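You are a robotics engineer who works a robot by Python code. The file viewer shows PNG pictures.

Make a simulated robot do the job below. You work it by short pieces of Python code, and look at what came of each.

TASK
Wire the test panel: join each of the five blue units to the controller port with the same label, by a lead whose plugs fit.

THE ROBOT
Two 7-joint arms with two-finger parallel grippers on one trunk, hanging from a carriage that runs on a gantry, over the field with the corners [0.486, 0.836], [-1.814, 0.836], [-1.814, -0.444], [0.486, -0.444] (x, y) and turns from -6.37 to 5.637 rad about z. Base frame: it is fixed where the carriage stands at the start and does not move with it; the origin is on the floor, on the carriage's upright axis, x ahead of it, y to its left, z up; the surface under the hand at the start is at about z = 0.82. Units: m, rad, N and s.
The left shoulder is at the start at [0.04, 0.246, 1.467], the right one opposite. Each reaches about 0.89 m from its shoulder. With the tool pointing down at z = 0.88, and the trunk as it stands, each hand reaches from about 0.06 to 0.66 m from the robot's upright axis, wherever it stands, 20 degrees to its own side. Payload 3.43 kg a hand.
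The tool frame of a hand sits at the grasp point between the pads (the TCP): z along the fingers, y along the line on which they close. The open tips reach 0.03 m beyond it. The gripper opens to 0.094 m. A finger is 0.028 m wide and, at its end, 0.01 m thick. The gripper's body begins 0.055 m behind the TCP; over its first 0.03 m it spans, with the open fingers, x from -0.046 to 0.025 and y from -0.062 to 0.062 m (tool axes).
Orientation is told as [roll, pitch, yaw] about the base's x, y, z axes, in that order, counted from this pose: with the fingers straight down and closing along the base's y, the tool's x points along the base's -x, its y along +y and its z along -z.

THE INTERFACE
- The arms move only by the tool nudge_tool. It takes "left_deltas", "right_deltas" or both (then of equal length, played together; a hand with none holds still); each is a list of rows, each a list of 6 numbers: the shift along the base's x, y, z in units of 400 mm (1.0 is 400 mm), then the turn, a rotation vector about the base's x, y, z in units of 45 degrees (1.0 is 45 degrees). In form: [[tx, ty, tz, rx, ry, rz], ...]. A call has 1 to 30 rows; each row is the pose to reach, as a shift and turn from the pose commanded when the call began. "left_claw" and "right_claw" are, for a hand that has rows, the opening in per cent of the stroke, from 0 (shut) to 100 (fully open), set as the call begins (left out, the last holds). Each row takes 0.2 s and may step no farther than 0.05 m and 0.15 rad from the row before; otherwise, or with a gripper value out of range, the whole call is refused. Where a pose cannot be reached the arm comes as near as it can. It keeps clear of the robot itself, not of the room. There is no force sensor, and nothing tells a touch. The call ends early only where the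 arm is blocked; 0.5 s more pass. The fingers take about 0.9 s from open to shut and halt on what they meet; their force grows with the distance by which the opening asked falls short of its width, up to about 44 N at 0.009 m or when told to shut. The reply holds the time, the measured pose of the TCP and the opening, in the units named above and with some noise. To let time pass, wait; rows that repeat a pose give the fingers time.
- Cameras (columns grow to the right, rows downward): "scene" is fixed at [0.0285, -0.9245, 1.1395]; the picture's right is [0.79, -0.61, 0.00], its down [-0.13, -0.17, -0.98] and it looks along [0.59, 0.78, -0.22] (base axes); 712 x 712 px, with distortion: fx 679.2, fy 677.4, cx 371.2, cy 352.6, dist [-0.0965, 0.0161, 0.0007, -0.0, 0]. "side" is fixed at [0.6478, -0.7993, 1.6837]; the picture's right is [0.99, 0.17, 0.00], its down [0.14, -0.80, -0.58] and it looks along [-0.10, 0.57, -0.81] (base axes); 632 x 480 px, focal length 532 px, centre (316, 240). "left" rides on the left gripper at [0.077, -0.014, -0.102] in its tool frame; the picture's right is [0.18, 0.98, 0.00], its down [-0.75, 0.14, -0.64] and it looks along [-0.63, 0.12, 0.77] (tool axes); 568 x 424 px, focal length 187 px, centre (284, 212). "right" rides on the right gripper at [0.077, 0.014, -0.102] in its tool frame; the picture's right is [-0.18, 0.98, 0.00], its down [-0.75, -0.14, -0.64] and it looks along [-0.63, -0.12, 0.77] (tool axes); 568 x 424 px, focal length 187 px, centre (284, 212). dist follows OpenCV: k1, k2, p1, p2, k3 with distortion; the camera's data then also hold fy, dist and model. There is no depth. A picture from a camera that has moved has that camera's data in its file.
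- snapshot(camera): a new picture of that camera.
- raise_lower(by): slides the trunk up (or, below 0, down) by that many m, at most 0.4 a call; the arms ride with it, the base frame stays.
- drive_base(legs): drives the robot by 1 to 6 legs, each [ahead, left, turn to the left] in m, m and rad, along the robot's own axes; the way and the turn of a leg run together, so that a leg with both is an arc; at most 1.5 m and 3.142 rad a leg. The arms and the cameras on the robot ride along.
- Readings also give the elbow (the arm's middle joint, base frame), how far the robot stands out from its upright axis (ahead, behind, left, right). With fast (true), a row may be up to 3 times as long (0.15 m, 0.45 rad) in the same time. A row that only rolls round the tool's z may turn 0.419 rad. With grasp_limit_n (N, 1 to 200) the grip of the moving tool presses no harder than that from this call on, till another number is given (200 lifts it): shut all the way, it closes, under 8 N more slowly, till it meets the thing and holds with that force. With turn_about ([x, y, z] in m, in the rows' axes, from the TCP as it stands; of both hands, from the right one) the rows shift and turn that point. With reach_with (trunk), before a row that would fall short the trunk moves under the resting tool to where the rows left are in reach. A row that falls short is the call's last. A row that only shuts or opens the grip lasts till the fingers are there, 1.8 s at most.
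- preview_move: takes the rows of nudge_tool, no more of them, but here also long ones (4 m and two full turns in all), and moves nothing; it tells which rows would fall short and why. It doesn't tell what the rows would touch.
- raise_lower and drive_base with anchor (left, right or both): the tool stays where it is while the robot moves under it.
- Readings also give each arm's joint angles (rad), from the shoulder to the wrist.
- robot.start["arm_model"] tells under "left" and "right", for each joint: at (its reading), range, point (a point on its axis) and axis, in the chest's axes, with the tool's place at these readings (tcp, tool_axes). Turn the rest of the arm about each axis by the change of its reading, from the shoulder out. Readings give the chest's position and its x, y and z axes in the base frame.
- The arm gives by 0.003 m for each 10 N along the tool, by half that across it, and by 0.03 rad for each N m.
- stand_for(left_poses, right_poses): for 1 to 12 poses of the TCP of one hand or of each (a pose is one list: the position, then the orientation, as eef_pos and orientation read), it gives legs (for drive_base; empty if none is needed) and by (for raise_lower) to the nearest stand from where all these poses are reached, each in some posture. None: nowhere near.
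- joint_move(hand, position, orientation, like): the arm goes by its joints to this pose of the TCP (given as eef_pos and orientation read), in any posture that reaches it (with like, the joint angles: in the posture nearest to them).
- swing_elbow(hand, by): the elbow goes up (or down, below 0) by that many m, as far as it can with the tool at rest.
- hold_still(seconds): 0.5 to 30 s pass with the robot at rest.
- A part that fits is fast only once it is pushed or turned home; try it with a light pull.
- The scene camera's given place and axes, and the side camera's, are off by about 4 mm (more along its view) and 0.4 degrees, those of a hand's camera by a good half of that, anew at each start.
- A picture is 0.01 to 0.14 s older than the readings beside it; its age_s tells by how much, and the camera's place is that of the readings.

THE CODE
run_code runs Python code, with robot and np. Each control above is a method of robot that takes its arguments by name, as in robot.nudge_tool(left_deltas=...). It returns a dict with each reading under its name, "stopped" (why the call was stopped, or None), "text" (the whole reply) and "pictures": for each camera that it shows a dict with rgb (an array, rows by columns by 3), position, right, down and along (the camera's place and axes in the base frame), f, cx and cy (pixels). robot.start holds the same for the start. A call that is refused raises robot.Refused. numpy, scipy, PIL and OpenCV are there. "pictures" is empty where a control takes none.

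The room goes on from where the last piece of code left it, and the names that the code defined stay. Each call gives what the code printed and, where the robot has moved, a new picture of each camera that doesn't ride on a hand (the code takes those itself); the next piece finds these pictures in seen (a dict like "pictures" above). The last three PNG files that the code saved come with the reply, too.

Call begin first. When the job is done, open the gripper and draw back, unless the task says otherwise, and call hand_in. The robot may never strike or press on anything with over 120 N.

Request:
begin()

```text
The code runs in /workdir/runs/start0.
time_s: 0.0
left_eef_pos: [0.5351, 0.0213, 1.0723]
left_orientation: [0.0, 0.0, -0.002]
left_finger_gap: 0.0939
left_joint angles: [0.475, -0.173, -0.457, 1.374, 0.218, -1.878, 0.274]
left_elbow: [0.2147, 0.1758, 1.1836]
right_eef_pos: [0.3529, -0.3962, 1.1986]
right_orientation: [0.001, 0.0, 0.001]
right_finger_gap: 0.0941
right_joint angles: [-0.471, 2.087, 0.173, 2.227, -1.019, 0.157, 2.44]
right_elbow: [0.1441, -0.5379, 1.6066]
trunk travel left (down, up): [-0.7, 0.081]
robot x, y, heading: [0.001, 0.0003, 0.0]
stands out: [0.582, 0.094, 0.312, 0.623]
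chest position: [-0.0004, -0.0001, 1.4679]
chest axes: [[1.0, 0.0, 0.0], [0.0, 1.0, 0.0], [0.0, 0.0, 1.0]]
at 0 s; pictures: scene, side
```

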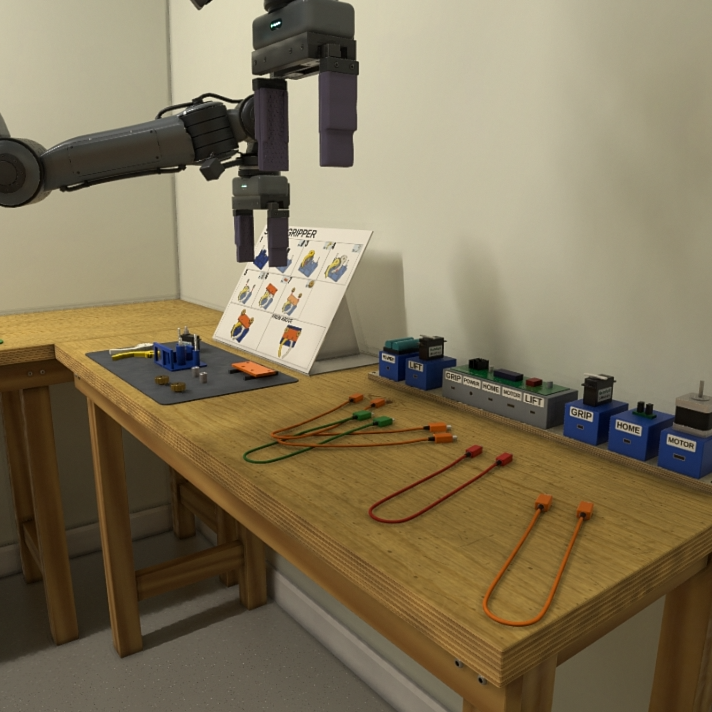

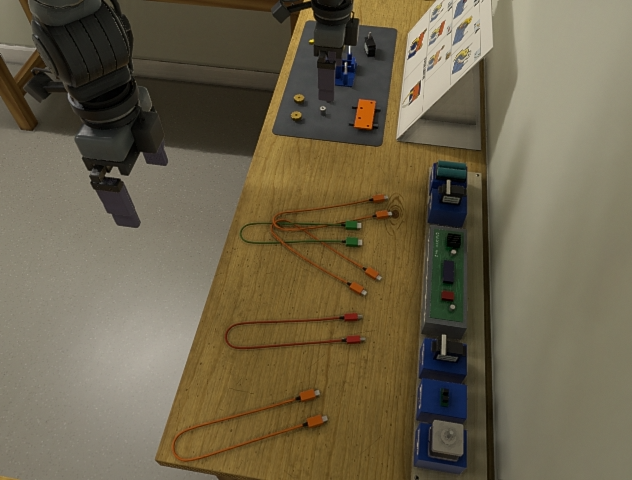

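```python
import numpy as np, cv2, json
from PIL import Image
s=robot.start
print(s.keys())
print(s['text'])
print(s['arm_model'])
for k,p in s['pictures'].items():
    print(k,{a:b for a,b in p.items() if a!='rgb'})
def save(rgb,name,box=None,sc=1):
    im=Image.fromarray(rgb)
    if box: im=im.crop(box)
    if sc!=1: im=im.resize((int(im.width*sc),int(im.height*sc)),Image.LANCZOS)
    im.save(name)
save(s['pictures']['scene']['rgb'],'a.png',(340,300,712,560),4)
save(s['pictures']['side']['rgb'],'b.png',(150,140,510,480),3.5)
r=robot.snapshot(camera='left')
print(r.keys(), r['text'])
save(r['pictures']['left']['rgb'],'c.png',None,2)
```

```text
dict_keys(['stopped', 'text', 'time_s', 'left_eef_pos', 'left_orientation', 'left_finger_gap', 'left_joint angles', 'left_elbow', 'right_eef_pos', 'right_orientation', 'right_finger_gap', 'right_joint angles', 'right_elbow', 'trunk travel left (down, up)', 'robot x, y, heading', 'stands out', 'chest position', 'chest axes', 'pictures', 'arm_model'])
time_s: 0.0
left_eef_pos: [0.5351, 0.0213, 1.0723]
left_orientation: [0.0, 0.0, -0.002]
left_finger_gap: 0.0939
left_joint angles: [0.475, -0.173, -0.457, 1.374, 0.218, -1.878, 0.274]
left_elbow: [0.2147, 0.1758, 1.1836]
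right_eef_pos: [0.3529, -0.3962, 1.1986]
right_orientation: [0.001, 0.0, 0.001]
right_finger_gap: 0.0941
right_joint angles: [-0.471, 2.087, 0.173, 2.227, -1.019, 0.157, 2.44]
right_elbow: [0.1441, -0.5379, 1.6066]
trunk travel left (down, up): [-0.7, 0.081]
robot x, y, heading: [0.001, 0.0003, 0.0]
stands out: [0.582, 0.094, 0.312, 0.623]
chest position: [-0.0004, -0.0001, 1.4679]
chest axes: [[1.0, 0.0, 0.0], [0.0, 1.0, 0.0], [0.0, 0.0, 1.0]]
{'left': {'at': [0.47473, -0.17191, -0.4578, 1.37288, 0.21817, -1.8785, 0.27454], 'range': [[-1.15192, 2.96706], [-0.40143, 2.56563], [-2.56563, 2.56563], [0.03491, 2.51327], [-1.46608, 1.46608], [-2.00713, 2.00713], [-3.00197, 3.00197]], 'point': [[0.04, 0.1732, 0.0], [0.04, 0.2462, 0.0], [0.0858, 0.2288, -0.089], [0.2165, 0.1746, -0.2819], [0.4625, 0.0417, -0.228], [0.5342, 0.0215, -0.2044], [0.5342, 0.0215, -0.2594]], 'axis': [[0.0, -1.0, 0.0], [0.8894, 0.0, 0.4571], [-0.4504, 0.1711, 0.8763], [-0.4632, -0.8838, -0.0655], [-0.2915, 0.0821, 0.953], [-0.2712, -0.9625, 0.0], [-0.0001, 0.0, 1.0]], 'slides': [False, False, False, False, False, False, False], 'tcp': [0.5342, 0.0215, -0.3944], 'tool_axes': [[-1.0, 0.0001, -0.0001], [0.0001, 1.0, 0.0], [0.0001, 0.0, -1.0]]}, 'right': {'at': [-0.47106, 2.08672, 0.17349, 2.22721, -1.0184, 0.15673, 2.44014], 'range': [[-1.15192, 2.96706], [-0.40143, 2.56563], [-2.56563, 2.56563], [0.03491, 2.51327], [-1.46608, 1.46608], [-2.00713, 2.00713], [-3.00197, 3.00197]], 'point': [[0.04, -0.1732, 0.0], [0.04, -0.2462, 0.0], [0.0628, -0.3346, 0.0447], [0.1454, -0.5382, 0.1392], [0.3424, -0.3888, -0.0021], [0.3519, -0.3966, -0.0793], [0.352, -0.3965, -0.1343]], 'axis': [[0.0, -1.0, 0.0], [-0.8911, 0.0, 0.4538], [0.2239, -0.8698, 0.4396], [0.235, 0.486, 0.8418], [0.7546, -0.6371, 0.1571], [0.6448, 0.7643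, 0.002], [0.0021, 0.0009, -1.0]], 'slides': [False, False, False, False, False, False, False], 'tcp': [0.3523, -0.3964, -0.2693], 'tool_axes': [[-1.0, -0.0006, -0.0021], [-0.0006, 1.0, 0.0009], [0.0021, 0.0009, -1.0]]}}
scene {'position': array([ 0.0285, -0.9245,  1.1395]), 'right': array([ 0.7942, -0.6077,  0.    ]), 'down': array([-0.1313, -0.1717, -0.9764]), 'along': array([ 0.5933,  0.7754, -0.2161]), 'f': 679.2, 'cx': 371.2, 'cy': 352.6, 'fy': 677.4, 'dist': array([-0.0965,  0.0161,  0.0007, -0.    ,  0.    ]), 'model': 'radial', 'age_s': 0.078}
right {'position': array([ 0.2751, -0.3829,  1.2998]), 'right': array([0.1825, 0.9832, 0.0012]), 'down': array([ 0.753 , -0.1406,  0.6429]), 'along': array([ 0.6323, -0.1164, -0.766 ]), 'f': 187.1, 'cx': 284.0, 'cy': 212.0, 'age_s': 0.09}
left {'position': array([0.458 , 0.0059, 1.175 ]), 'right': array([-1.838e-01,  9.829e-01,  4.000e-04]), 'down': array([0.7534, 0.1406, 0.6425]), 'along': array([ 0.6314,  0.1183, -0.7664]), 'f': 187.1, 'cx': 284.0, 'cy': 212.0, 'age_s': 0.091}
side {'position': array([ 0.6478, -0.7993,  1.6837]), 'right': array([0.9859, 0.1671, 0.    ]), 'down': array([ 0.1359, -0.8022, -0.5814]), 'along': array([-0.0971,  0.5733, -0.8136]), 'f': 532.3, 'cx': 316.0, 'cy': 240.0, 'age_s': 0.077}
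dict_keys(['stopped', 'text', 'taken', 'pictures']) taken
at 0 s; pictures: a.png, b.png, c.png
```

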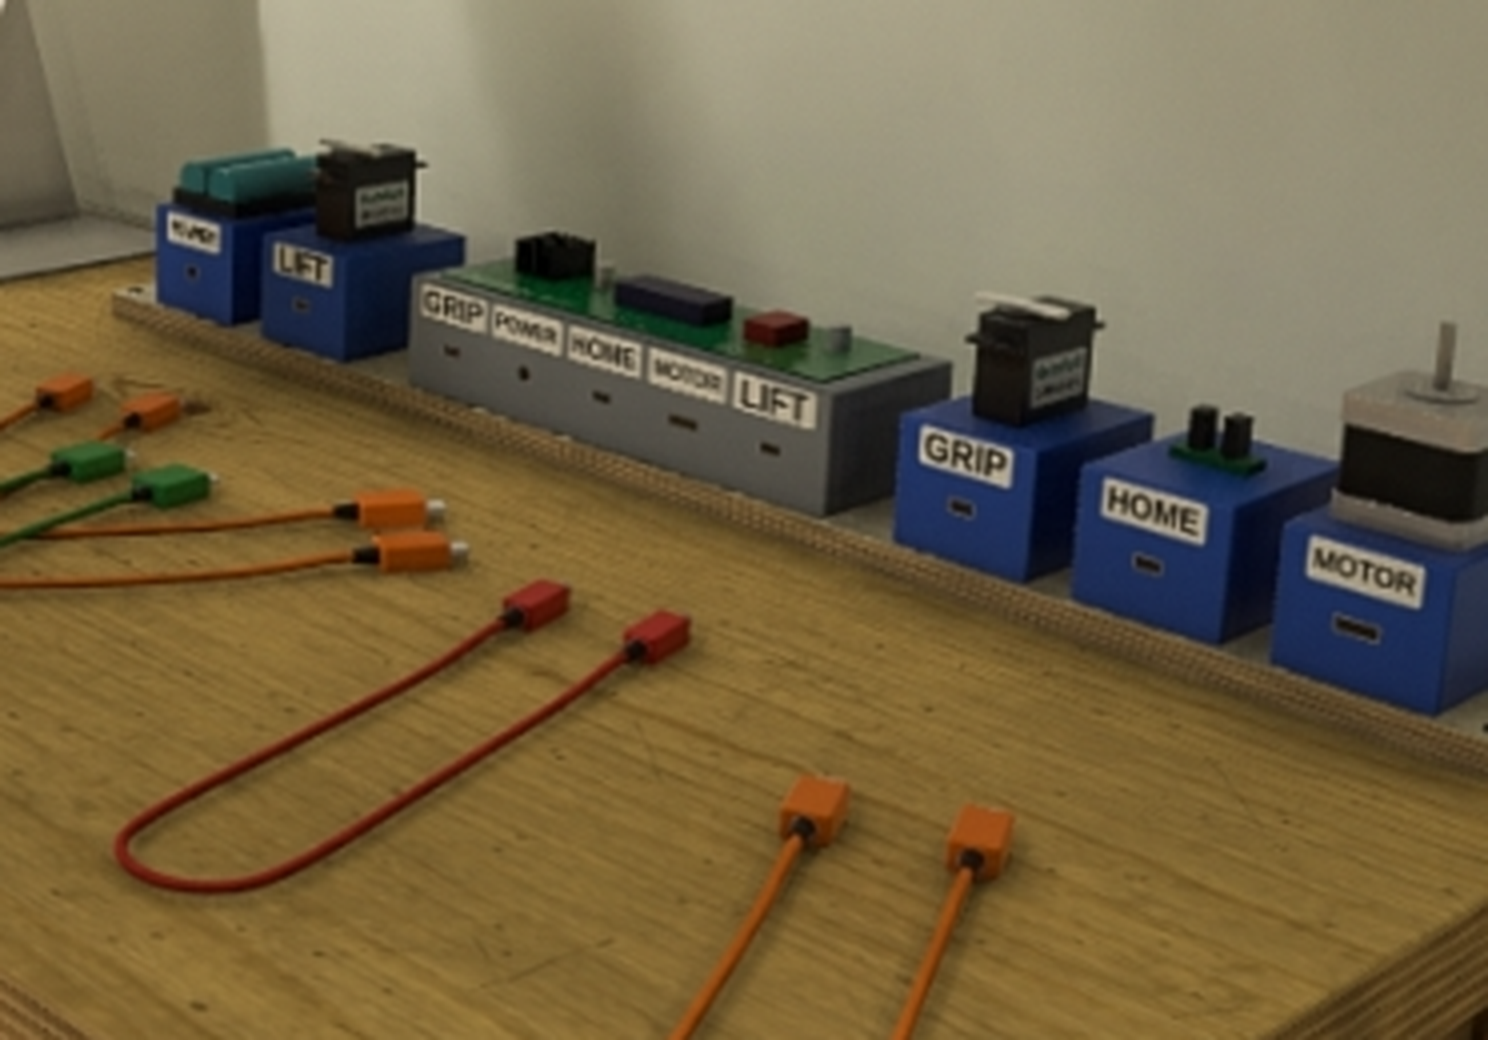

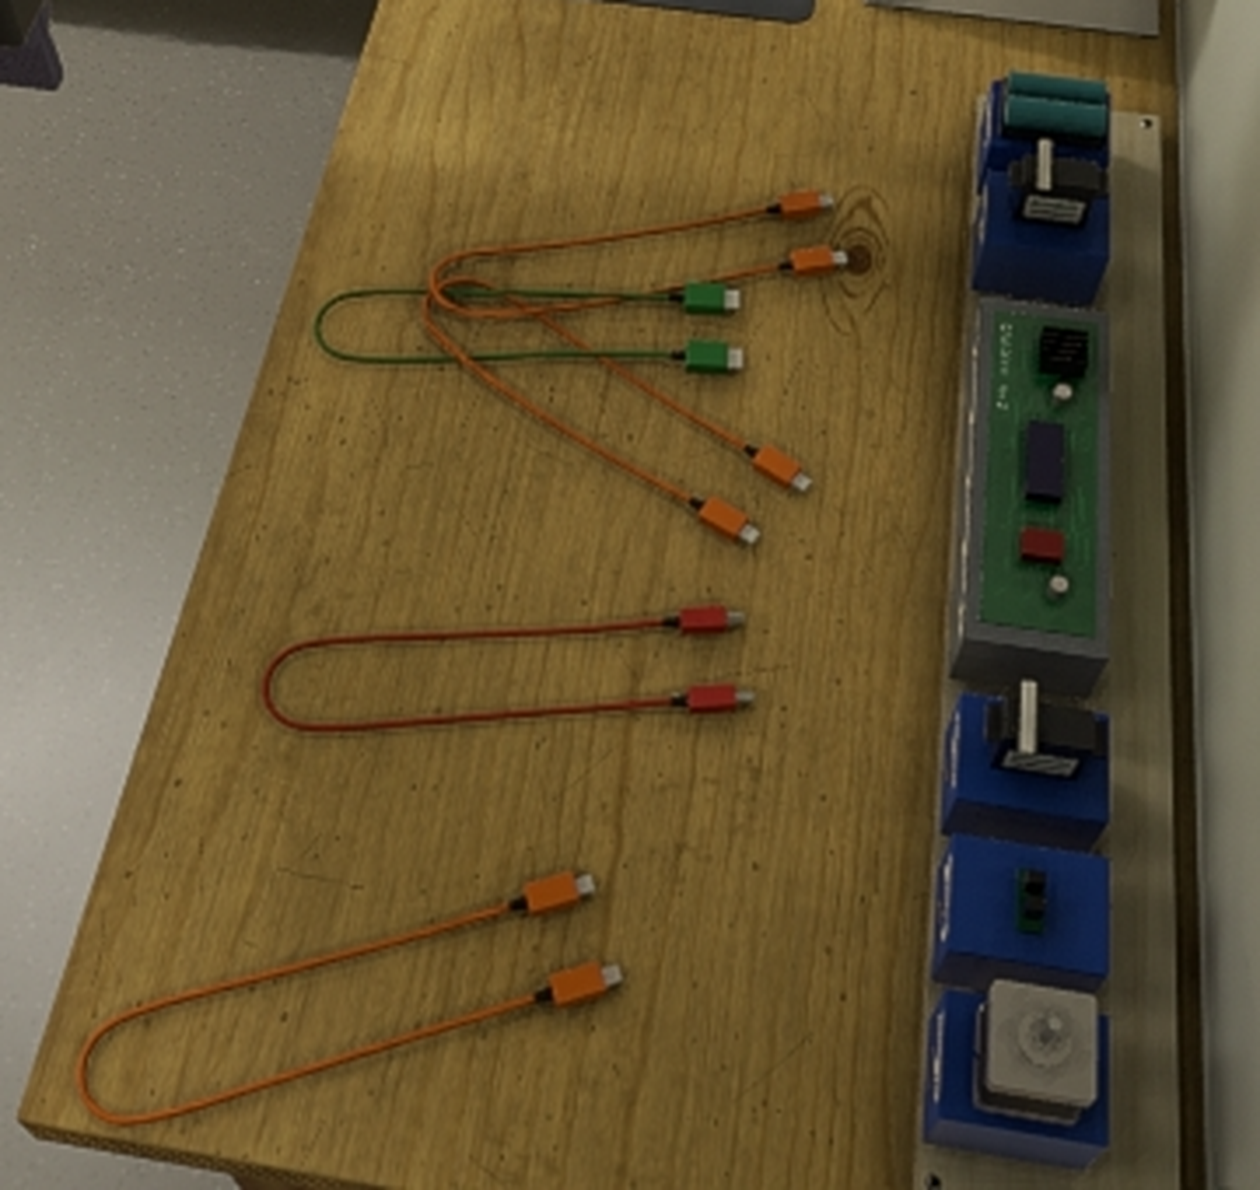

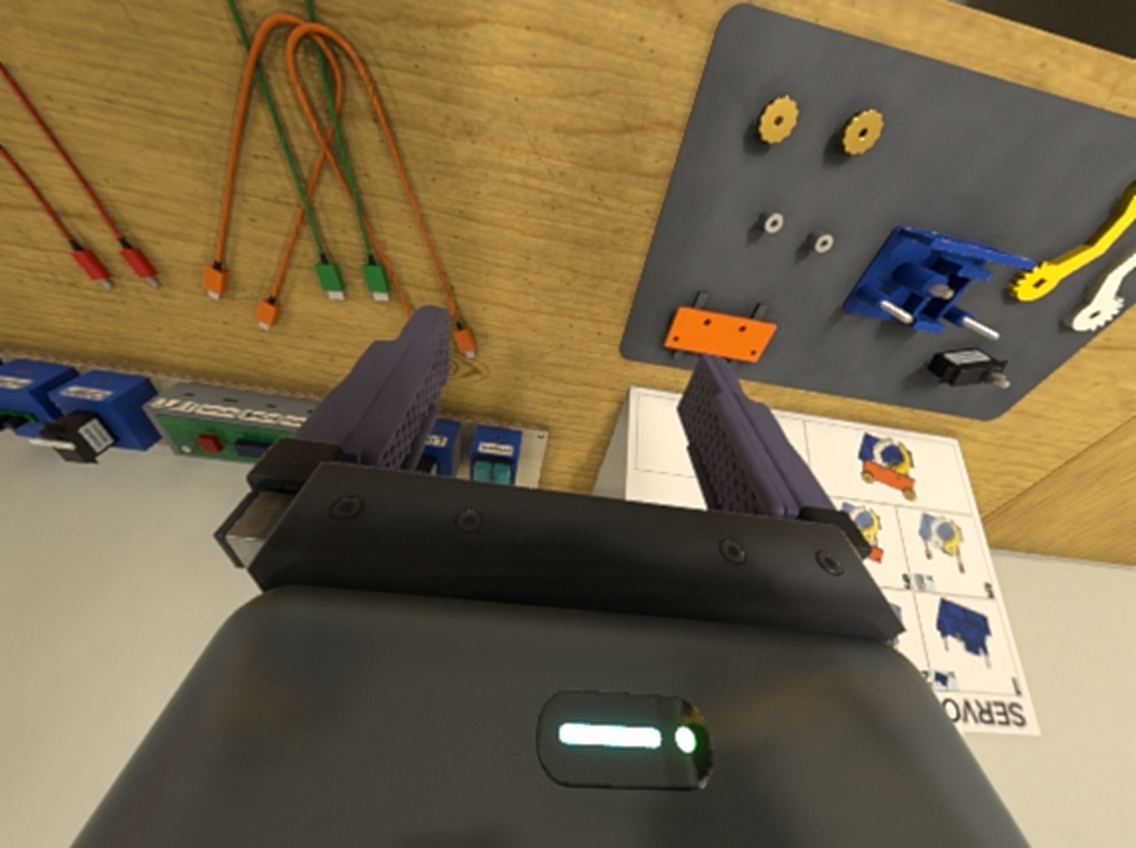

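```python
from scipy.spatial.transform import Rotation as Rot
def ray(p,u,v):
    f=p['f']; fy=p.get('fy',f)
    if 'dist' in p and p['dist'] is not None and np.any(p['dist']):
        K=np.array([[f,0,p['cx']],[0,fy,p['cy']],[0,0,1.]])
        x,y=cv2.undistortPoints(np.array([[[u,v]]],float),K,np.array(p['dist'],float))[0,0]
    else: x=(u-p['cx'])/f; y=(v-p['cy'])/fy
    d=np.array(p['along'])+x*np.array(p['right'])+y*np.array(p['down'])
    return np.array(p['position'],float),d/np.linalg.norm(d)
def onz(p,u,v,z):
    o,d=ray(p,u,v); return o+d*(z-o[2])/d[2]
def onx(p,u,v,x):
    o,d=ray(p,u,v); return o+d*(x-o[0])/d[0]
def tri(obs):
    A=np.zeros((3,3));b=np.zeros(3);rs=[]
    for p,u,v in obs:
        o,d=ray(p,u,v);M=np.eye(3)-np.outer(d,d);A+=M;b+=M@o;rs.append((M,o))
    X=np.linalg.solve(A,b)
    return X,[float(np.linalg.norm(M@(X-o))) for M,o in rs]
def proj(p,X):
    X=np.atleast_2d(X)-np.array(p['position'])
    x=X@np.array(p['right']);y=X@np.array(p['down']);z=X@np.array(p['along'])
    x=x/z;y=y/z
    if 'dist' in p and p['dist'] is not None:
        k1,k2,p1,p2,k3=p['dist'];r2=x*x+y*y;g=1+k1*r2+k2*r2*r2
        x,y=x*g+2*p1*x*y+p2*(r2+2*x*x),y*g+p1*(r2+2*y*y)+2*p2*x*y
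    return np.c_[p['cx']+p['f']*x,p['cy']+p.get('fy',p['f'])*y]
np.set_printoptions(precision=4,suppress=True,linewidth=150)
S0=s['pictures']['scene'];D0=s['pictures']['side']
A=lambda u,v:(S0,340+u/4,300+v/4)
B=lambda u,v:(D0,150+u/3.5,140+v/3.5)
for n,a,b in [('o1a',(65,392),(801,204)),('o1b',(152,410),(813,260)),('ga',(90,460),(706,298)),('gb',(178,484),(708,356)),('o2a',(392,507),(778,467)),('o2b',(413,550),(723,519)),('ra',(537,602),(703,619)),('rb',(658,636),(712,698)),('o3a',(815,805),(552,893)),('o3b',(981,838),(577,984)),
   ('ctrl top near corner',(828,391),(958,645)),('ctrl top far',(413,277),(985,300)),('motor corner',(1283,520),(940,990))]:
    print(n,*tri([A(*a),B(*b)]))
for n,a in [('POWERu',(192,271)),('LIFTu',(301,304)),('cGRIP',(452,351)),('cPOWER',(524,373)),('cHOME',(601,397)),('cMOTOR',(683,422)),('cLIFT',(769,448)),('GRIPu',(960,507)),('HOMEu',(1147,564)),('MOTORu',(1356,628))]:
    print(n,[onx(*A(*a),x) for x in (0.73,0.75,0.77)])
for b in [(20,1115),(380,0)]:
    print(onz(*B(*b),0.82))
save(s['pictures']['right']['rgb'],'c.png',None,2)
```

```text
o1a [ 0.6565 -0.0661  0.8273] [0.0017118889753164697, 0.0017118889753161496]
o1b [ 0.6679 -0.1085  0.8279] [0.001281050302527556, 0.001281050302527535]
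ga [ 0.6095 -0.1461  0.8277] [0.0016667754976110432, 0.001666775497610887]
gb [ 0.6166 -0.1884  0.8286] [0.0004915561065582115, 0.0004915561065581584]
o2a [ 0.6629 -0.2535  0.8273] [0.0012270542658158793, 0.001227054265815823]
o2b [ 0.6377 -0.2909  0.8272] [0.0010400967396239054, 0.001040096739624063]
ra [ 0.635  -0.3515  0.8273] [0.0008261779842168021, 0.000826177984216792]
rb [ 0.6452 -0.394   0.8263] [0.0006708413497655613, 0.0006708413497654504]
o3a [ 0.584  -0.5049  0.8266] [0.0006873358666420151, 0.0006873358666420244]
o3b [ 0.6027 -0.5446  0.8262] [0.0003912227523935034, 0.00039122275239354654]
ctrl top near corner [ 0.7566 -0.3706  0.88  ] [0.002679952858039446, 0.0026799528580395493]
ctrl top far [ 0.7608 -0.16    0.8782] [0.002194784336704936, 0.002194784336704887]
motor corner [ 0.7584 -0.5366  0.8788] [0.0006447525338771396, 0.0006447525338772577]
POWERu [array([ 0.73  , -0.0545,  0.8659]), array([ 0.75  , -0.0297,  0.8581]), array([ 0.77  , -0.0049,  0.8503])]
LIFTu [array([ 0.73  , -0.1247,  0.8658]), array([ 0.75  , -0.1019,  0.858 ]), array([ 0.77  , -0.0791,  0.8502])]
cGRIP [array([ 0.73  , -0.2118,  0.8651]), array([ 0.75  , -0.1915,  0.8573]), array([ 0.77  , -0.1712,  0.8495])]
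cPOWER [array([ 0.73  , -0.2498,  0.865 ]), array([ 0.75  , -0.2305,  0.8572]), array([ 0.77  , -0.2113,  0.8494])]
cHOME [array([ 0.73  , -0.2882,  0.8647]), array([ 0.75  , -0.27  ,  0.8569]), array([ 0.77  , -0.2519,  0.8491])]
cMOTOR [array([ 0.73  , -0.3267,  0.8646]), array([ 0.75  , -0.3097,  0.8568]), array([ 0.77  , -0.2926,  0.849 ])]
cLIFT [array([ 0.73  , -0.3648,  0.8646]), array([ 0.75  , -0.3489,  0.8568]), array([ 0.77  , -0.3329,  0.8489])]
GRIPu [array([ 0.73  , -0.442 ,  0.8642]), array([ 0.75  , -0.4283,  0.8563]), array([ 0.77  , -0.4145,  0.8485])]
HOMEu [array([ 0.73  , -0.5093,  0.864 ]), array([ 0.75  , -0.4974,  0.8561]), array([ 0.77  , -0.4856,  0.8483])]
MOTORu [array([ 0.73  , -0.5764,  0.8637]), array([ 0.75  , -0.5665,  0.8559]), array([ 0.77  , -0.5565,  0.848 ])]
[ 0.3702 -0.6404  0.82  ]
[0.367  0.0664 0.82  ]
at 0 s; pictures: c.png
```

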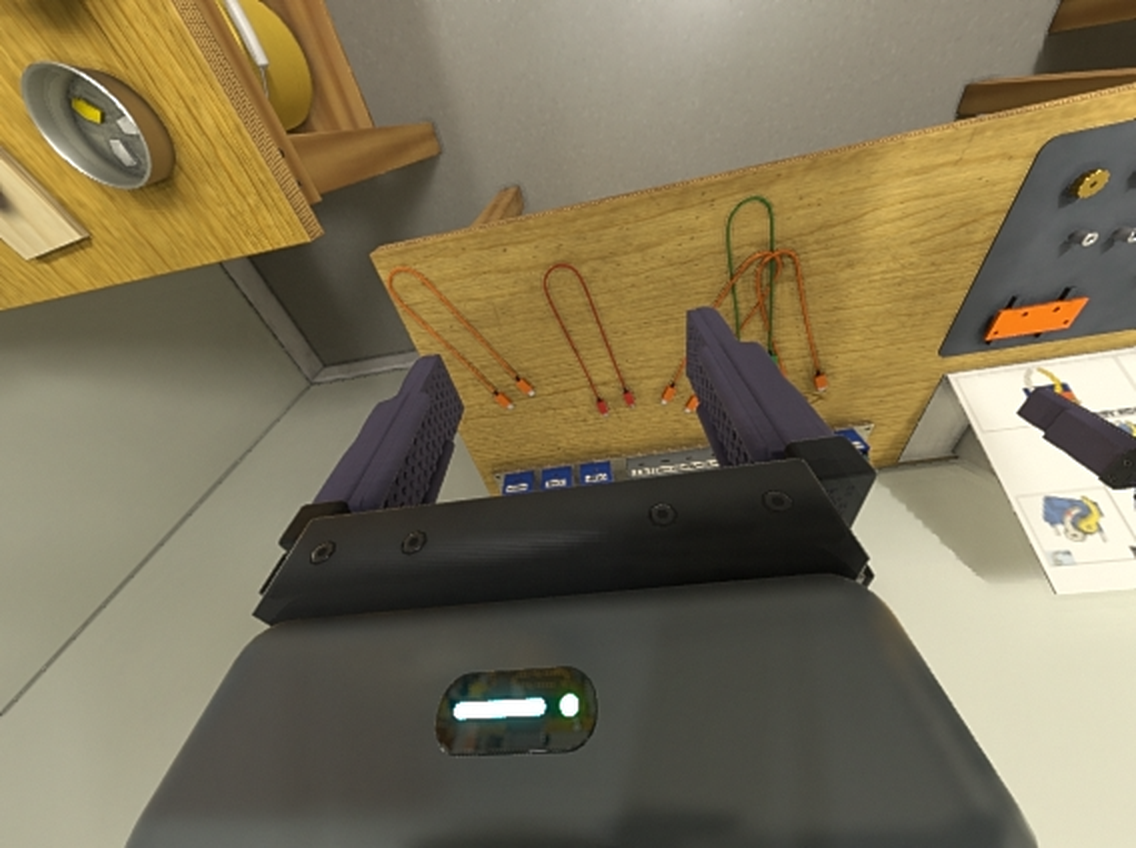

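```python
from scipy.optimize import least_squares
R0=np.diag([-1.,1,-1])
AM=s['arm_model']
def fk(h,q):
    m=AM[h];R=np.eye(3);t=np.zeros(3);pts=[]
    for i in range(7):
        a=np.array(m['axis'][i]);a/=np.linalg.norm(a);p=np.array(m['point'][i])
        pts.append(R@p+t)
        Ri=Rot.from_rotvec(a*(q[i]-m['at'][i])).as_matrix()
        t=t+R@(p-Ri@p);R=R@Ri
    return R@np.array(m['tcp'])+t,R@np.array(m['tool_axes']).T,pts
def RT(tilt=0,yaw=0,roll=0):
    # tilt (deg): fingers lean to point forward
    return Rot.from_euler('z',yaw,degrees=True).as_matrix()@Rot.from_euler('x',roll,degrees=True).as_matrix()@Rot.from_euler('y',-tilt,degrees=True).as_matrix()@R0
def ori(R): return Rot.from_matrix(R@R0.T).as_euler('xyz')
def o2R(o): return Rot.from_euler('xyz',o).as_matrix()@R0
def ik(h,p,R,chest,q0,w=0.02):
    rg=np.array(AM[h]['range']);mid=rg.mean(1);hw=(rg[:,1]-rg[:,0])/2
    def f(q):
        pp,RR,_=fk(h,q)
        return np.r_[(pp+chest-p)*10,Rot.from_matrix(RR@R.T).as_rotvec()*2,w*((q-mid)/hw)**3]
    r=least_squares(f,np.clip(q0,rg[:,0]+1e-3,rg[:,1]-1e-3),bounds=(rg[:,0],rg[:,1]))
    return r.x,np.linalg.norm(r.fun[:6]),np.min(np.minimum(r.x-rg[:,0],rg[:,1]-r.x))
print(RT(30)[:,2])
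for q0 in (np.array(s['right_joint angles']),np.array([0.475,0.3,0.457,1.374,-0.218,-1.4,-0.274])):
  for chest in ([0.1,0,1.468],[0.2,0,1.468],[0.2,0,1.35],[0.15,0,1.3]):
    print('chest',chest)
    for p,R in [([0.72,-0.02,0.87],RT(25)),([0.72,-0.3,0.87],RT(25)),([0.72,-0.56,0.87],RT(25)),([0.58,-0.5,0.85],RT(25,20)),([0.63,-0.29,0.85],RT(25,-30)),([0.63,-0.29,1.0],RT(25,0))]:
        q,e,mg=ik('right',np.array(p),R,np.array(chest),q0)
        print('  ',q.round(2),round(e,3),round(mg,2),(fk('right',q)[2][3]+chest).round(2))
print(onz(*B(1175,120),0.82),onz(*B(1195,1100),0.82))
```

```text
[ 0.5    0.    -0.866]
chest [0.1, 0, 1.468]
   [-1.15  2.57  0.46  1.95 -0.15 -0.2   2.65] 3.119 0.0 [ 0.42 -0.42  1.56]
   [-1.15  2.57  0.16  1.76 -0.06 -0.15  2.58] 2.111 0.0 [ 0.41 -0.43  1.56]
   [-1.15  2.31  0.    1.53  0.01 -0.03  2.31] 2.039 0.0 [ 0.36 -0.5   1.53]
   [ 0.42  0.9  -0.9   0.95 -0.57 -0.02  0.88] 0.0 0.89 [ 0.25 -0.5   1.27]
   [-1.15  2.57  0.13  1.9  -0.12 -0.25  3.  ] 2.094 0.0 [ 0.41 -0.43  1.56]
   [-1.15  2.57  0.23  1.87 -0.16 -0.26  2.61] 0.658 0.0 [ 0.42 -0.42  1.56]
chest [0.2, 0, 1.468]
   [-1.15  2.57  0.43  2.07 -0.15 -0.26  2.67] 2.843 0.0 [ 0.52 -0.42  1.56]
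   [-1.15  2.57  0.1   1.89 -0.04 -0.22  2.58] 1.782 0.0 [ 0.51 -0.43  1.56]
   [ 0.53  0.84 -0.86  0.75 -0.59 -0.09  1.08] 0.0 0.72 [ 0.38 -0.48  1.27]
   [ 0.12  1.12 -0.89  1.31 -0.36 -0.05  1.02] 0.0 1.1 [ 0.28 -0.54  1.3 ]
   [ 0.    0.54 -0.6   1.53 -0.05 -1.05  1.28] 0.0 0.94 [ 0.27 -0.4   1.17]
   [-1.15  2.57  0.14  2.08 -0.11 -0.45  2.62] 0.44 0.0 [ 0.51 -0.43  1.56]
chest [0.2, 0, 1.35]
   [-1.15  2.57  0.56  2.07 -0.26 -0.29  2.72] 1.973 0.0 [ 0.52 -0.42  1.45]
   [-1.15  2.57  0.19  1.88 -0.13 -0.27  2.61] 0.703 0.0 [ 0.51 -0.43  1.44]
   [-1.15  2.22  0.    1.53  0.01  0.    2.22] 0.535 0.0 [ 0.44 -0.52  1.41]
   [ 0.15  1.44 -0.92  1.7  -0.4  -0.09  1.27] 0.0 0.82 [ 0.27 -0.58  1.29]
   [-1.15  2.56  0.12  2.07 -0.14 -0.45  3.  ] 0.901 0.0 [ 0.51 -0.43  1.44]
   [-1.06  2.27  0.49  2.23 -0.64 -0.51  2.64] 0.0 0.09 [ 0.45 -0.5   1.44]
chest [0.15, 0, 1.3]
   [-1.15  2.57  0.65  2.   -0.32 -0.25  2.72] 1.781 0.0 [ 0.47 -0.41  1.4 ]
   [-1.15  2.57  0.3   1.78 -0.23 -0.19  2.61] 0.458 0.0 [ 0.47 -0.42  1.39]
   [-1.15  2.34  0.    1.42  0.01  0.11  2.34] 0.365 0.0 [ 0.42 -0.49  1.37]
   [ 0.31  1.43 -0.86  1.68 -0.62 -0.09  1.3 ] 0.0 0.83 [ 0.23 -0.58  1.24]
   [-1.15  2.54  0.25  1.99 -0.29 -0.41  3.  ] 0.652 0.0 [ 0.46 -0.43  1.39]
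   [-0.98  2.29  0.59  2.14 -0.75 -0.32  2.66] 0.0 0.18 [ 0.4  -0.49  1.41]
chest [0.1, 0, 1.468]
   [ 0.73 -0.13 -0.91  0.46 -0.2  -0.74  1.04] 0.001 0.27 [ 0.38 -0.18  1.23]
   [ 0.6   0.42 -0.74  0.82 -0.51 -0.59  1.05] 0.0 0.79 [ 0.34 -0.36  1.22]
   [ 0.78  0.37  0.79  0.18 -0.   -0.64 -0.85] 0.22 0.14 [ 0.37 -0.39  1.27]
   [ 0.42  0.9  -0.9   0.95 -0.57 -0.02  0.88] 0.0 0.89 [ 0.25 -0.5   1.27]
   [ 0.28  0.42 -0.62  1.2  -0.2  -0.99  1.32] 0.0 0.82 [ 0.25 -0.37  1.17]
   [ 0.13  0.29  0.01  1.64 -0.88 -1.21  0.92] 0.0 0.59 [ 0.21 -0.34  1.15]
chest [0.2, 0, 1.468]
   [ 0.53  0.16 -1.12  1.11 -0.28 -0.99  1.36] 0.0 0.56 [ 0.42 -0.27  1.18]
   [ 0.27  0.59 -0.63  1.31 -0.49 -0.74  1.12] 0.0 0.98 [ 0.34 -0.42  1.19]
   [ 0.33  0.47  0.36  0.74 -0.64 -0.69  0.09] 0.0 0.7 [ 0.36 -0.41  1.2 ]
   [ 0.12  1.12 -0.89  1.31 -0.36 -0.05  1.02] 0.0 1.1 [ 0.28 -0.54  1.3 ]
   [ 0.    0.54 -0.6   1.53 -0.05 -1.05  1.28] 0.0 0.94 [ 0.27 -0.4   1.17]
   [ 0.3   0.99 -0.78  1.96 -0.86 -0.86  1.83] 0.0 0.55 [ 0.32 -0.52  1.28]
chest [0.2, 0, 1.35]
   [ 0.47  0.19 -0.83  1.47 -0.6  -1.31  1.43] 0.0 0.59 [ 0.41 -0.29  1.06]
   [ 0.12  0.39 -0.06  1.64 -0.89 -1.12  1.03] 0.0 0.57 [ 0.31 -0.37  1.04]
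   [ 0.32  0.28  0.76  1.2  -0.85 -1.19  0.06] 0.0 0.62 [ 0.36 -0.36  1.05]
   [ 0.43 -0.21  1.44  1.65 -0.81 -1.61 -0.95] 0.0 0.19 [ 0.38 -0.21  1.04]
   [-0.1   0.51 -0.3   1.89 -0.44 -1.33  1.41] 0.0 0.63 [ 0.24 -0.41  1.05]
   [-0.09  0.17 -0.1   2.23  0.71 -1.72 -0.53] 0.0 0.28 [ 0.24 -0.3   1.01]
chest [0.15, 0, 1.3]
   [ 0.54  0.08 -0.66  1.39 -0.7  -1.37  1.35] 0.0 0.49 [ 0.38 -0.26  1.02]
   [ 0.25  0.14  0.17  1.58 -0.85 -1.35  0.7 ] 0.0 0.54 [ 0.3  -0.3   0.98]
   [ 0.47  0.31  0.71  1.14 -0.81 -1.28  0.06] 0.0 0.65 [ 0.36 -0.37  1.03]
   [ 0.35 -0.13  0.9   1.69  0.6  -1.68 -1.83] 0.0 0.27 [ 0.32 -0.23  0.99]
   [-0.    0.33 -0.15  1.87 -0.4  -1.48  1.14] 0.0 0.53 [ 0.22 -0.35  0.98]
   [ 0.11  0.18 -0.08  2.15  0.55 -1.85 -0.39] 0.0 0.16 [ 0.26 -0.3   0.97]
[0.8812 0.0455 0.82  ] [ 0.8807 -0.5475  0.82  ]
at 0 s; pictures: none, as the robot has not moved
```

```python
ST=dict(s)
def upd(r):
    global ST
    if 'right_eef_pos' in r: ST=r
    if r.get('stopped'): print('STOPPED:',r['stopped'])
    return r
def pose(h='right'): return np.array(ST[h+'_eef_pos']),o2R(ST[h+'_orientation'])
def rows(dp,rv,step=0.03,rstep=0.1,nmin=1):
    n=max(nmin,int(np.ceil(np.linalg.norm(dp)/step)),int(np.ceil(np.linalg.norm(rv)/rstep)))
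    return [list(np.r_[np.array(dp)*k/n/0.4,np.array(rv)*k/n/(np.pi/4)]) for k in range(1,n+1)]
def rel(dp,rv=(0,0,0),h='right',step=0.03,rstep=0.1,claw=None,nmin=1,**kw):
    rr=rows(np.array(dp,float),np.array(rv,float),step,rstep,nmin)
    assert len(rr)<=30,len(rr)
    a={h+'_deltas':rr}
    if claw is not None: a[h+'_claw']=claw
    return upd(robot.nudge_tool(**a,**kw))
def goto(p,R=None,h='right',**kw):
    p0,Rc=pose(h)
    rv=Rot.from_matrix(R@Rc.T).as_rotvec() if R is not None else np.zeros(3)
    return rel(np.array(p)-p0,rv,h=h,**kw)
def show(h='right'):
    print(h,ST[h+'_eef_pos'],np.degrees(ST[h+'_orientation']).round(2),'gap',ST[h+'_finger_gap'],'q',ST[h+'_joint angles'],'t',ST['time_s'])
def snap(c='right'):
    p=robot.snapshot(camera=c)['pictures'][c]
    if c in('left','right'): p['tcp'],p['R']=pose(c)
    return p
r=goto([0.36,0.22,1.15],h='left');print(r['text']);print(r['pictures'].keys())
r=upd(robot.joint_move(hand='right',position=[0.45,-0.3,1.12],orientation=list(ori(RT(25))),like=[0.2,0.7,-0.6,1.7,-0.5,-0.9,1.3]))
print(r['text'])
```

```text
time_s: 1.6
left_eef_pos: [0.4919, 0.0671, 1.0902]
left_orientation: [0.0, -0.002, -0.002]
left_finger_gap: 0.0939
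left_joint angles: [0.319, -0.145, -0.326, 1.649, -0.07, -1.997, 0.417]
left_elbow: [0.1778, 0.1908, 1.1581]
left hand out of reach, approached as far as the arm can: row 3 (row 3: the arm would meet the robot's body; short by 0.019 m and 0.0 rad)
right_eef_pos: [0.3529, -0.3962, 1.1985]
right_orientation: [0.001, 0.0, 0.001]
right_finger_gap: 0.0941
right_joint angles: [-0.469, 2.086, 0.173, 2.227, -1.019, 0.157, 2.44]
right_elbow: [0.1445, -0.538, 1.6053]
left joints allow a turn about the tool's z of: [0.0, -2.793]
trunk travel left (down, up): [-0.7, 0.081]
robot x, y, heading: [0.001, 0.0003, 0.0]
stands out: [0.544, 0.094, 0.311, 0.623]
chest position: [-0.0004, -0.0001, 1.4675]
chest axes: [[1.0, 0.0, -0.0001], [0.0, 1.0, 0.0], [0.0001, 0.0, 1.0]]
dict_keys([])
time_s: 5.4
left_eef_pos: [0.4924, 0.0671, 1.0897]
left_orientation: [0.0, 0.0, -0.002]
left_finger_gap: 0.0939
left_joint angles: [0.323, -0.145, -0.326, 1.648, -0.07, -2.0, 0.417]
left_elbow: [0.1743, 0.1875, 1.1581]
right_eef_pos: [0.4494, -0.2998, 1.1195]
right_orientation: [0.001, -0.44, 0.0]
right_finger_gap: 0.0941
right_joint angles: [1.073, 1.166, -1.332, 2.138, -1.169, -0.616, 2.368]
right_elbow: [0.1851, -0.5498, 1.3954]
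trunk travel left (down, up): [-0.7, 0.081]
robot x, y, heading: [0.001, 0.0003, 0.0]
stands out: [0.544, 0.094, 0.311, 0.619]
chest position: [-0.0002, -0.0005, 1.4655]
chest axes: [[1.0, 0.0, 0.0], [0.0, 1.0, 0.0], [0.0, 0.0, 1.0]]
at 5 s; pictures: scene, side
```

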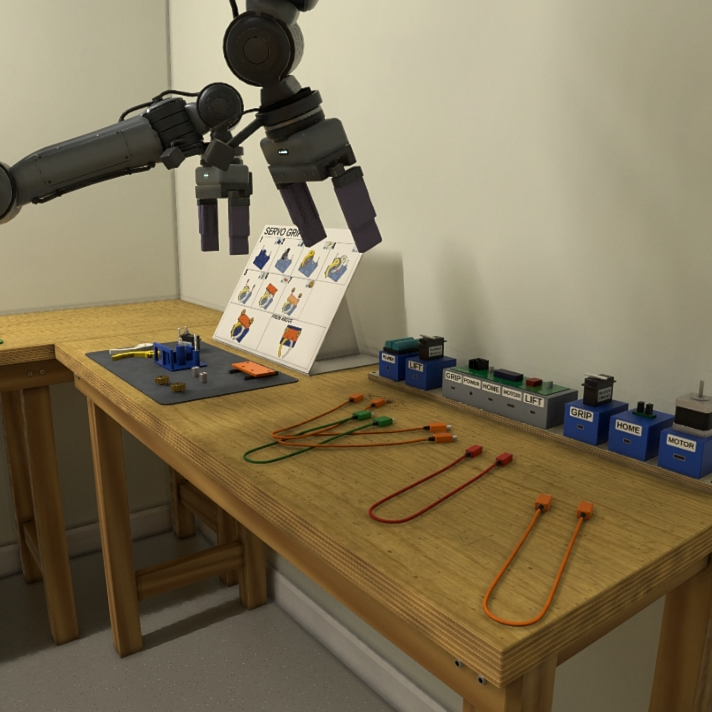

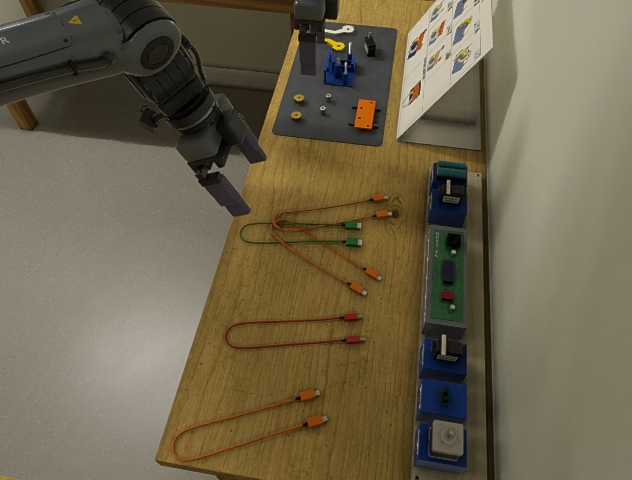

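```python
r=upd(robot.joint_move(hand='left',position=[0.38,0.2,1.13],orientation=list(ori(RT(30,-20))),like=[0.0,0.7,0.5,2.0,0.3,-1.0,-1.2]))
show('left')
print(ST['left_elbow'])
r=upd(robot.drive_base(legs=[[0.18,0,0]]));print(r['text'])
p=snap();print({a:b for a,b in p.items() if a!='rgb'})
save(p['rgb'][::-1,::-1],'a.png',None,2)
```

```text
left [0.3801, 0.2002, 1.1299] [ -0.11 -29.85 -19.94] gap 0.0939 q [-0.269, 0.012, -0.199, 2.416, 0.588, -1.649, -0.74] t 7.6
[-0.0184, 0.2468, 1.1351]
time_s: 9.3
left_eef_pos: [0.559, 0.2012, 1.13]
left_orientation: [-0.004, -0.518, -0.343]
left_finger_gap: 0.0939
left_joint angles: [-0.269, 0.016, -0.201, 2.416, 0.586, -1.651, -0.735]
left_elbow: [0.1572, 0.2463, 1.1313]
right_eef_pos: [0.6301, -0.2974, 1.1198]
right_orientation: [0.003, -0.437, 0.003]
right_finger_gap: 0.0941
right_joint angles: [1.07, 1.166, -1.333, 2.136, -1.162, -0.618, 2.363]
right_elbow: [0.3673, -0.5462, 1.3967]
trunk travel left (down, up): [-0.7, 0.081]
robot x, y, heading: [0.1806, 0.0006, 0.001]
stands out: [0.475, 0.097, 0.306, 0.619]
chest position: [0.1798, 0.0006, 1.4675]
chest axes: [[1.0, 0.0039, 0.0001], [-0.0039, 1.0, 0.0], [-0.0001, 0.0, 1.0]]
{'position': array([ 0.517 , -0.2847,  1.1805]), 'right': array([0.1623, 0.9834, 0.0812]), 'down': array([ 0.4096, -0.142 ,  0.9011]), 'along': array([ 0.8977, -0.113 , -0.4258]), 'f': 187.1, 'cx': 284.0, 'cy': 212.0, 'age_s': 0.087, 'tcp': array([ 0.6301, -0.2974,  1.1198]), 'R': array([[-0.906 , -0.0043,  0.4232],
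       [-0.0027,  1.    ,  0.0043],
       [-0.4232,  0.0027, -0.906 ]])}
at 9 s; pictures: scene, side, a.png
```

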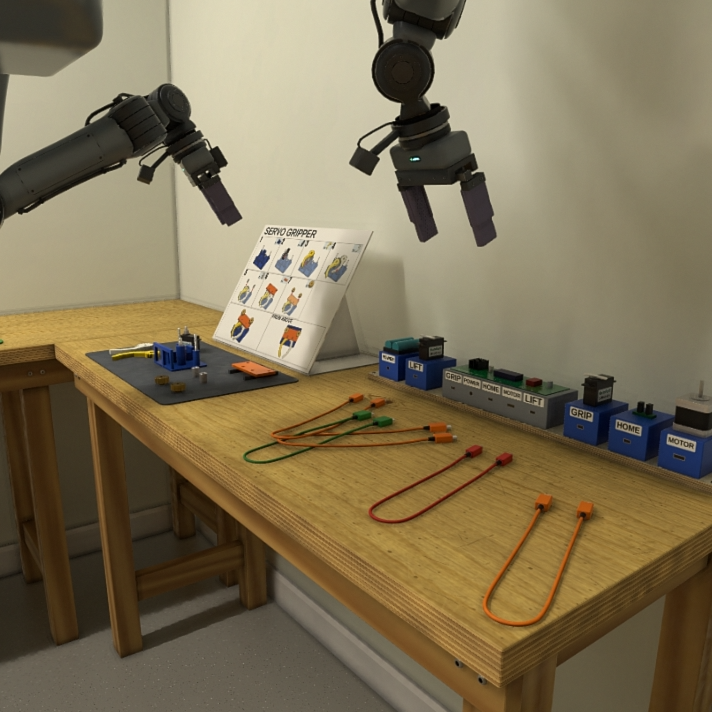

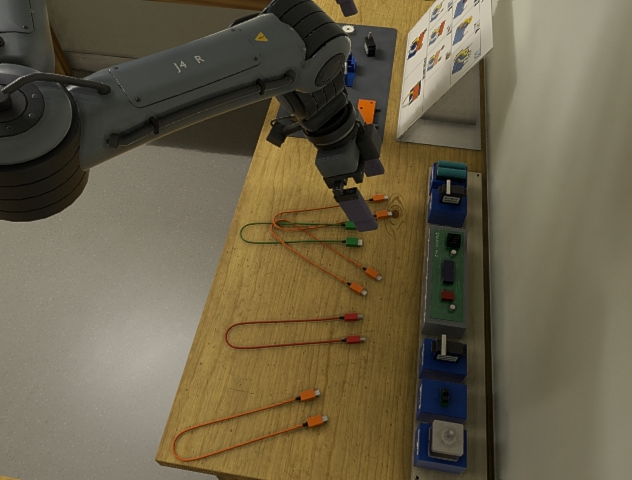

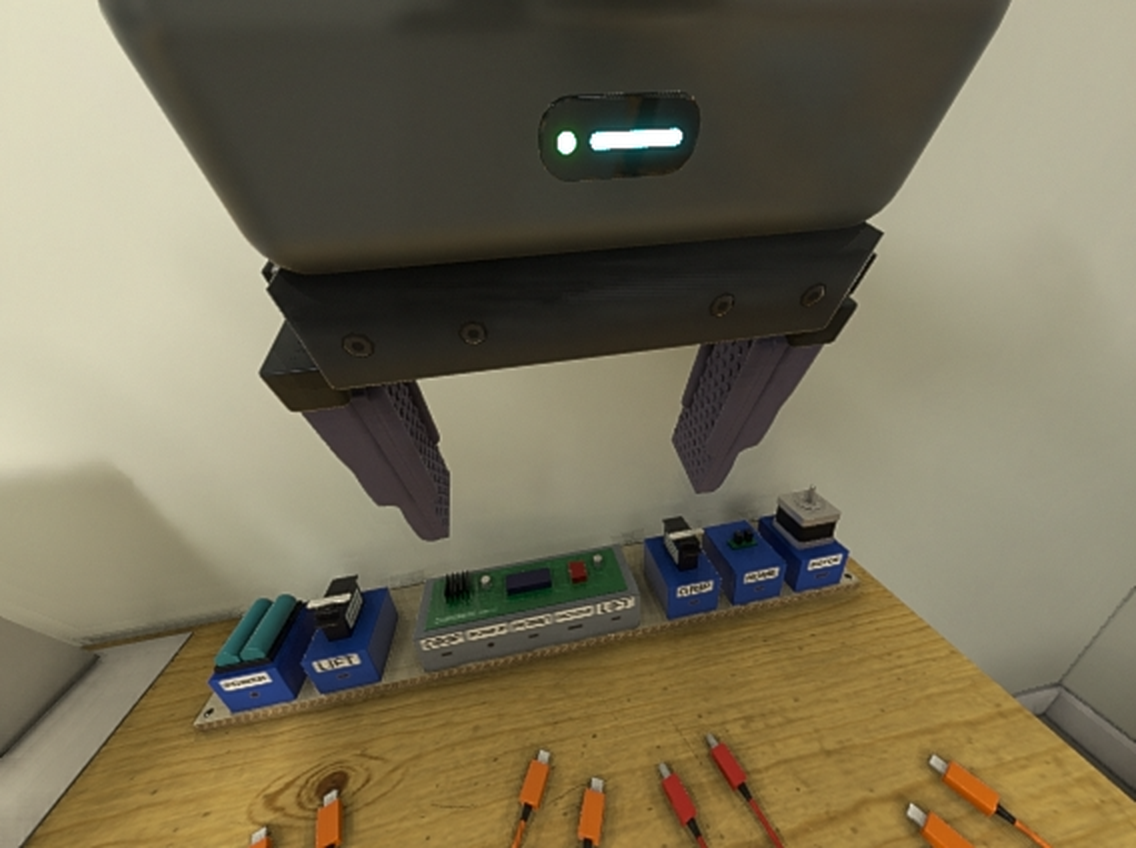

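```python
V=[]
goto([0.68,-0.3,0.95],RT(25));show()
goto([0.70,-0.27,0.895],RT(25));show()
p=snap();V.append(p)
save(p['rgb'][::-1,::-1],'a.png',(84,140,484,424),3.5)
def ortho(p,o,e1,e2,w,h,res=0.0002,interp=cv2.INTER_CUBIC):
    # image centred on o; e1 = image right, e2 = image down
    a=(np.arange(int(round(w/res)))+0.5)*res-w/2;b=(np.arange(int(round(h/res)))+0.5)*res-h/2
    aa,bb=np.meshgrid(a,b)
    X=np.array(o)+aa[...,None]*np.array(e1)+bb[...,None]*np.array(e2)
    uv=proj(p,X.reshape(-1,3)).reshape(*aa.shape,2).astype(np.float32)-0.5
    return cv2.remap(p['rgb'],uv[...,0],uv[...,1],interp)
save(ortho(p,[0.757,-0.264,0.854],[0,-1,0],[0,0,-1],0.24,0.08),'b.png')
for i in range(3):
    r=upd(robot.hold_still(seconds=0.5));show();q=snap();print(q['position'],q['along'])
```

```text
right [0.6812, -0.3001, 0.951] [  0.17 -25.04   0.17] gap 0.0941 q [0.846, 0.944, -1.473, 1.637, -0.611, -0.621, 1.895] t 11.0
right [0.6988, -0.269, 0.8936] [  0.11 -25.1   -0.34] gap 0.0941 q [0.813, 0.77, -1.52, 1.419, -0.504, -0.604, 1.841] t 12.2
right [0.6988, -0.2688, 0.8938] [  0.11 -25.21  -0.34] gap 0.0941 q [0.813, 0.771, -1.52, 1.421, -0.504, -0.604, 1.841] t 12.7
[ 0.5856 -0.2552  0.9539] [ 0.8968 -0.1204 -0.4259]
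right [0.6988, -0.2689, 0.8938] [  0.11 -25.21  -0.34] gap 0.0941 q [0.813, 0.771, -1.52, 1.421, -0.504, -0.604, 1.841] t 13.2
[ 0.5856 -0.2554  0.9539] [ 0.8968 -0.1205 -0.4258]
right [0.6987, -0.269, 0.8938] [  0.11 -25.21  -0.34] gap 0.0941 q [0.813, 0.771, -1.52, 1.421, -0.504, -0.604, 1.841] t 13.7
[ 0.5856 -0.2554  0.9539] [ 0.8967 -0.1206 -0.4259]
at 14 s; pictures: scene, side, a.png, b.png
```

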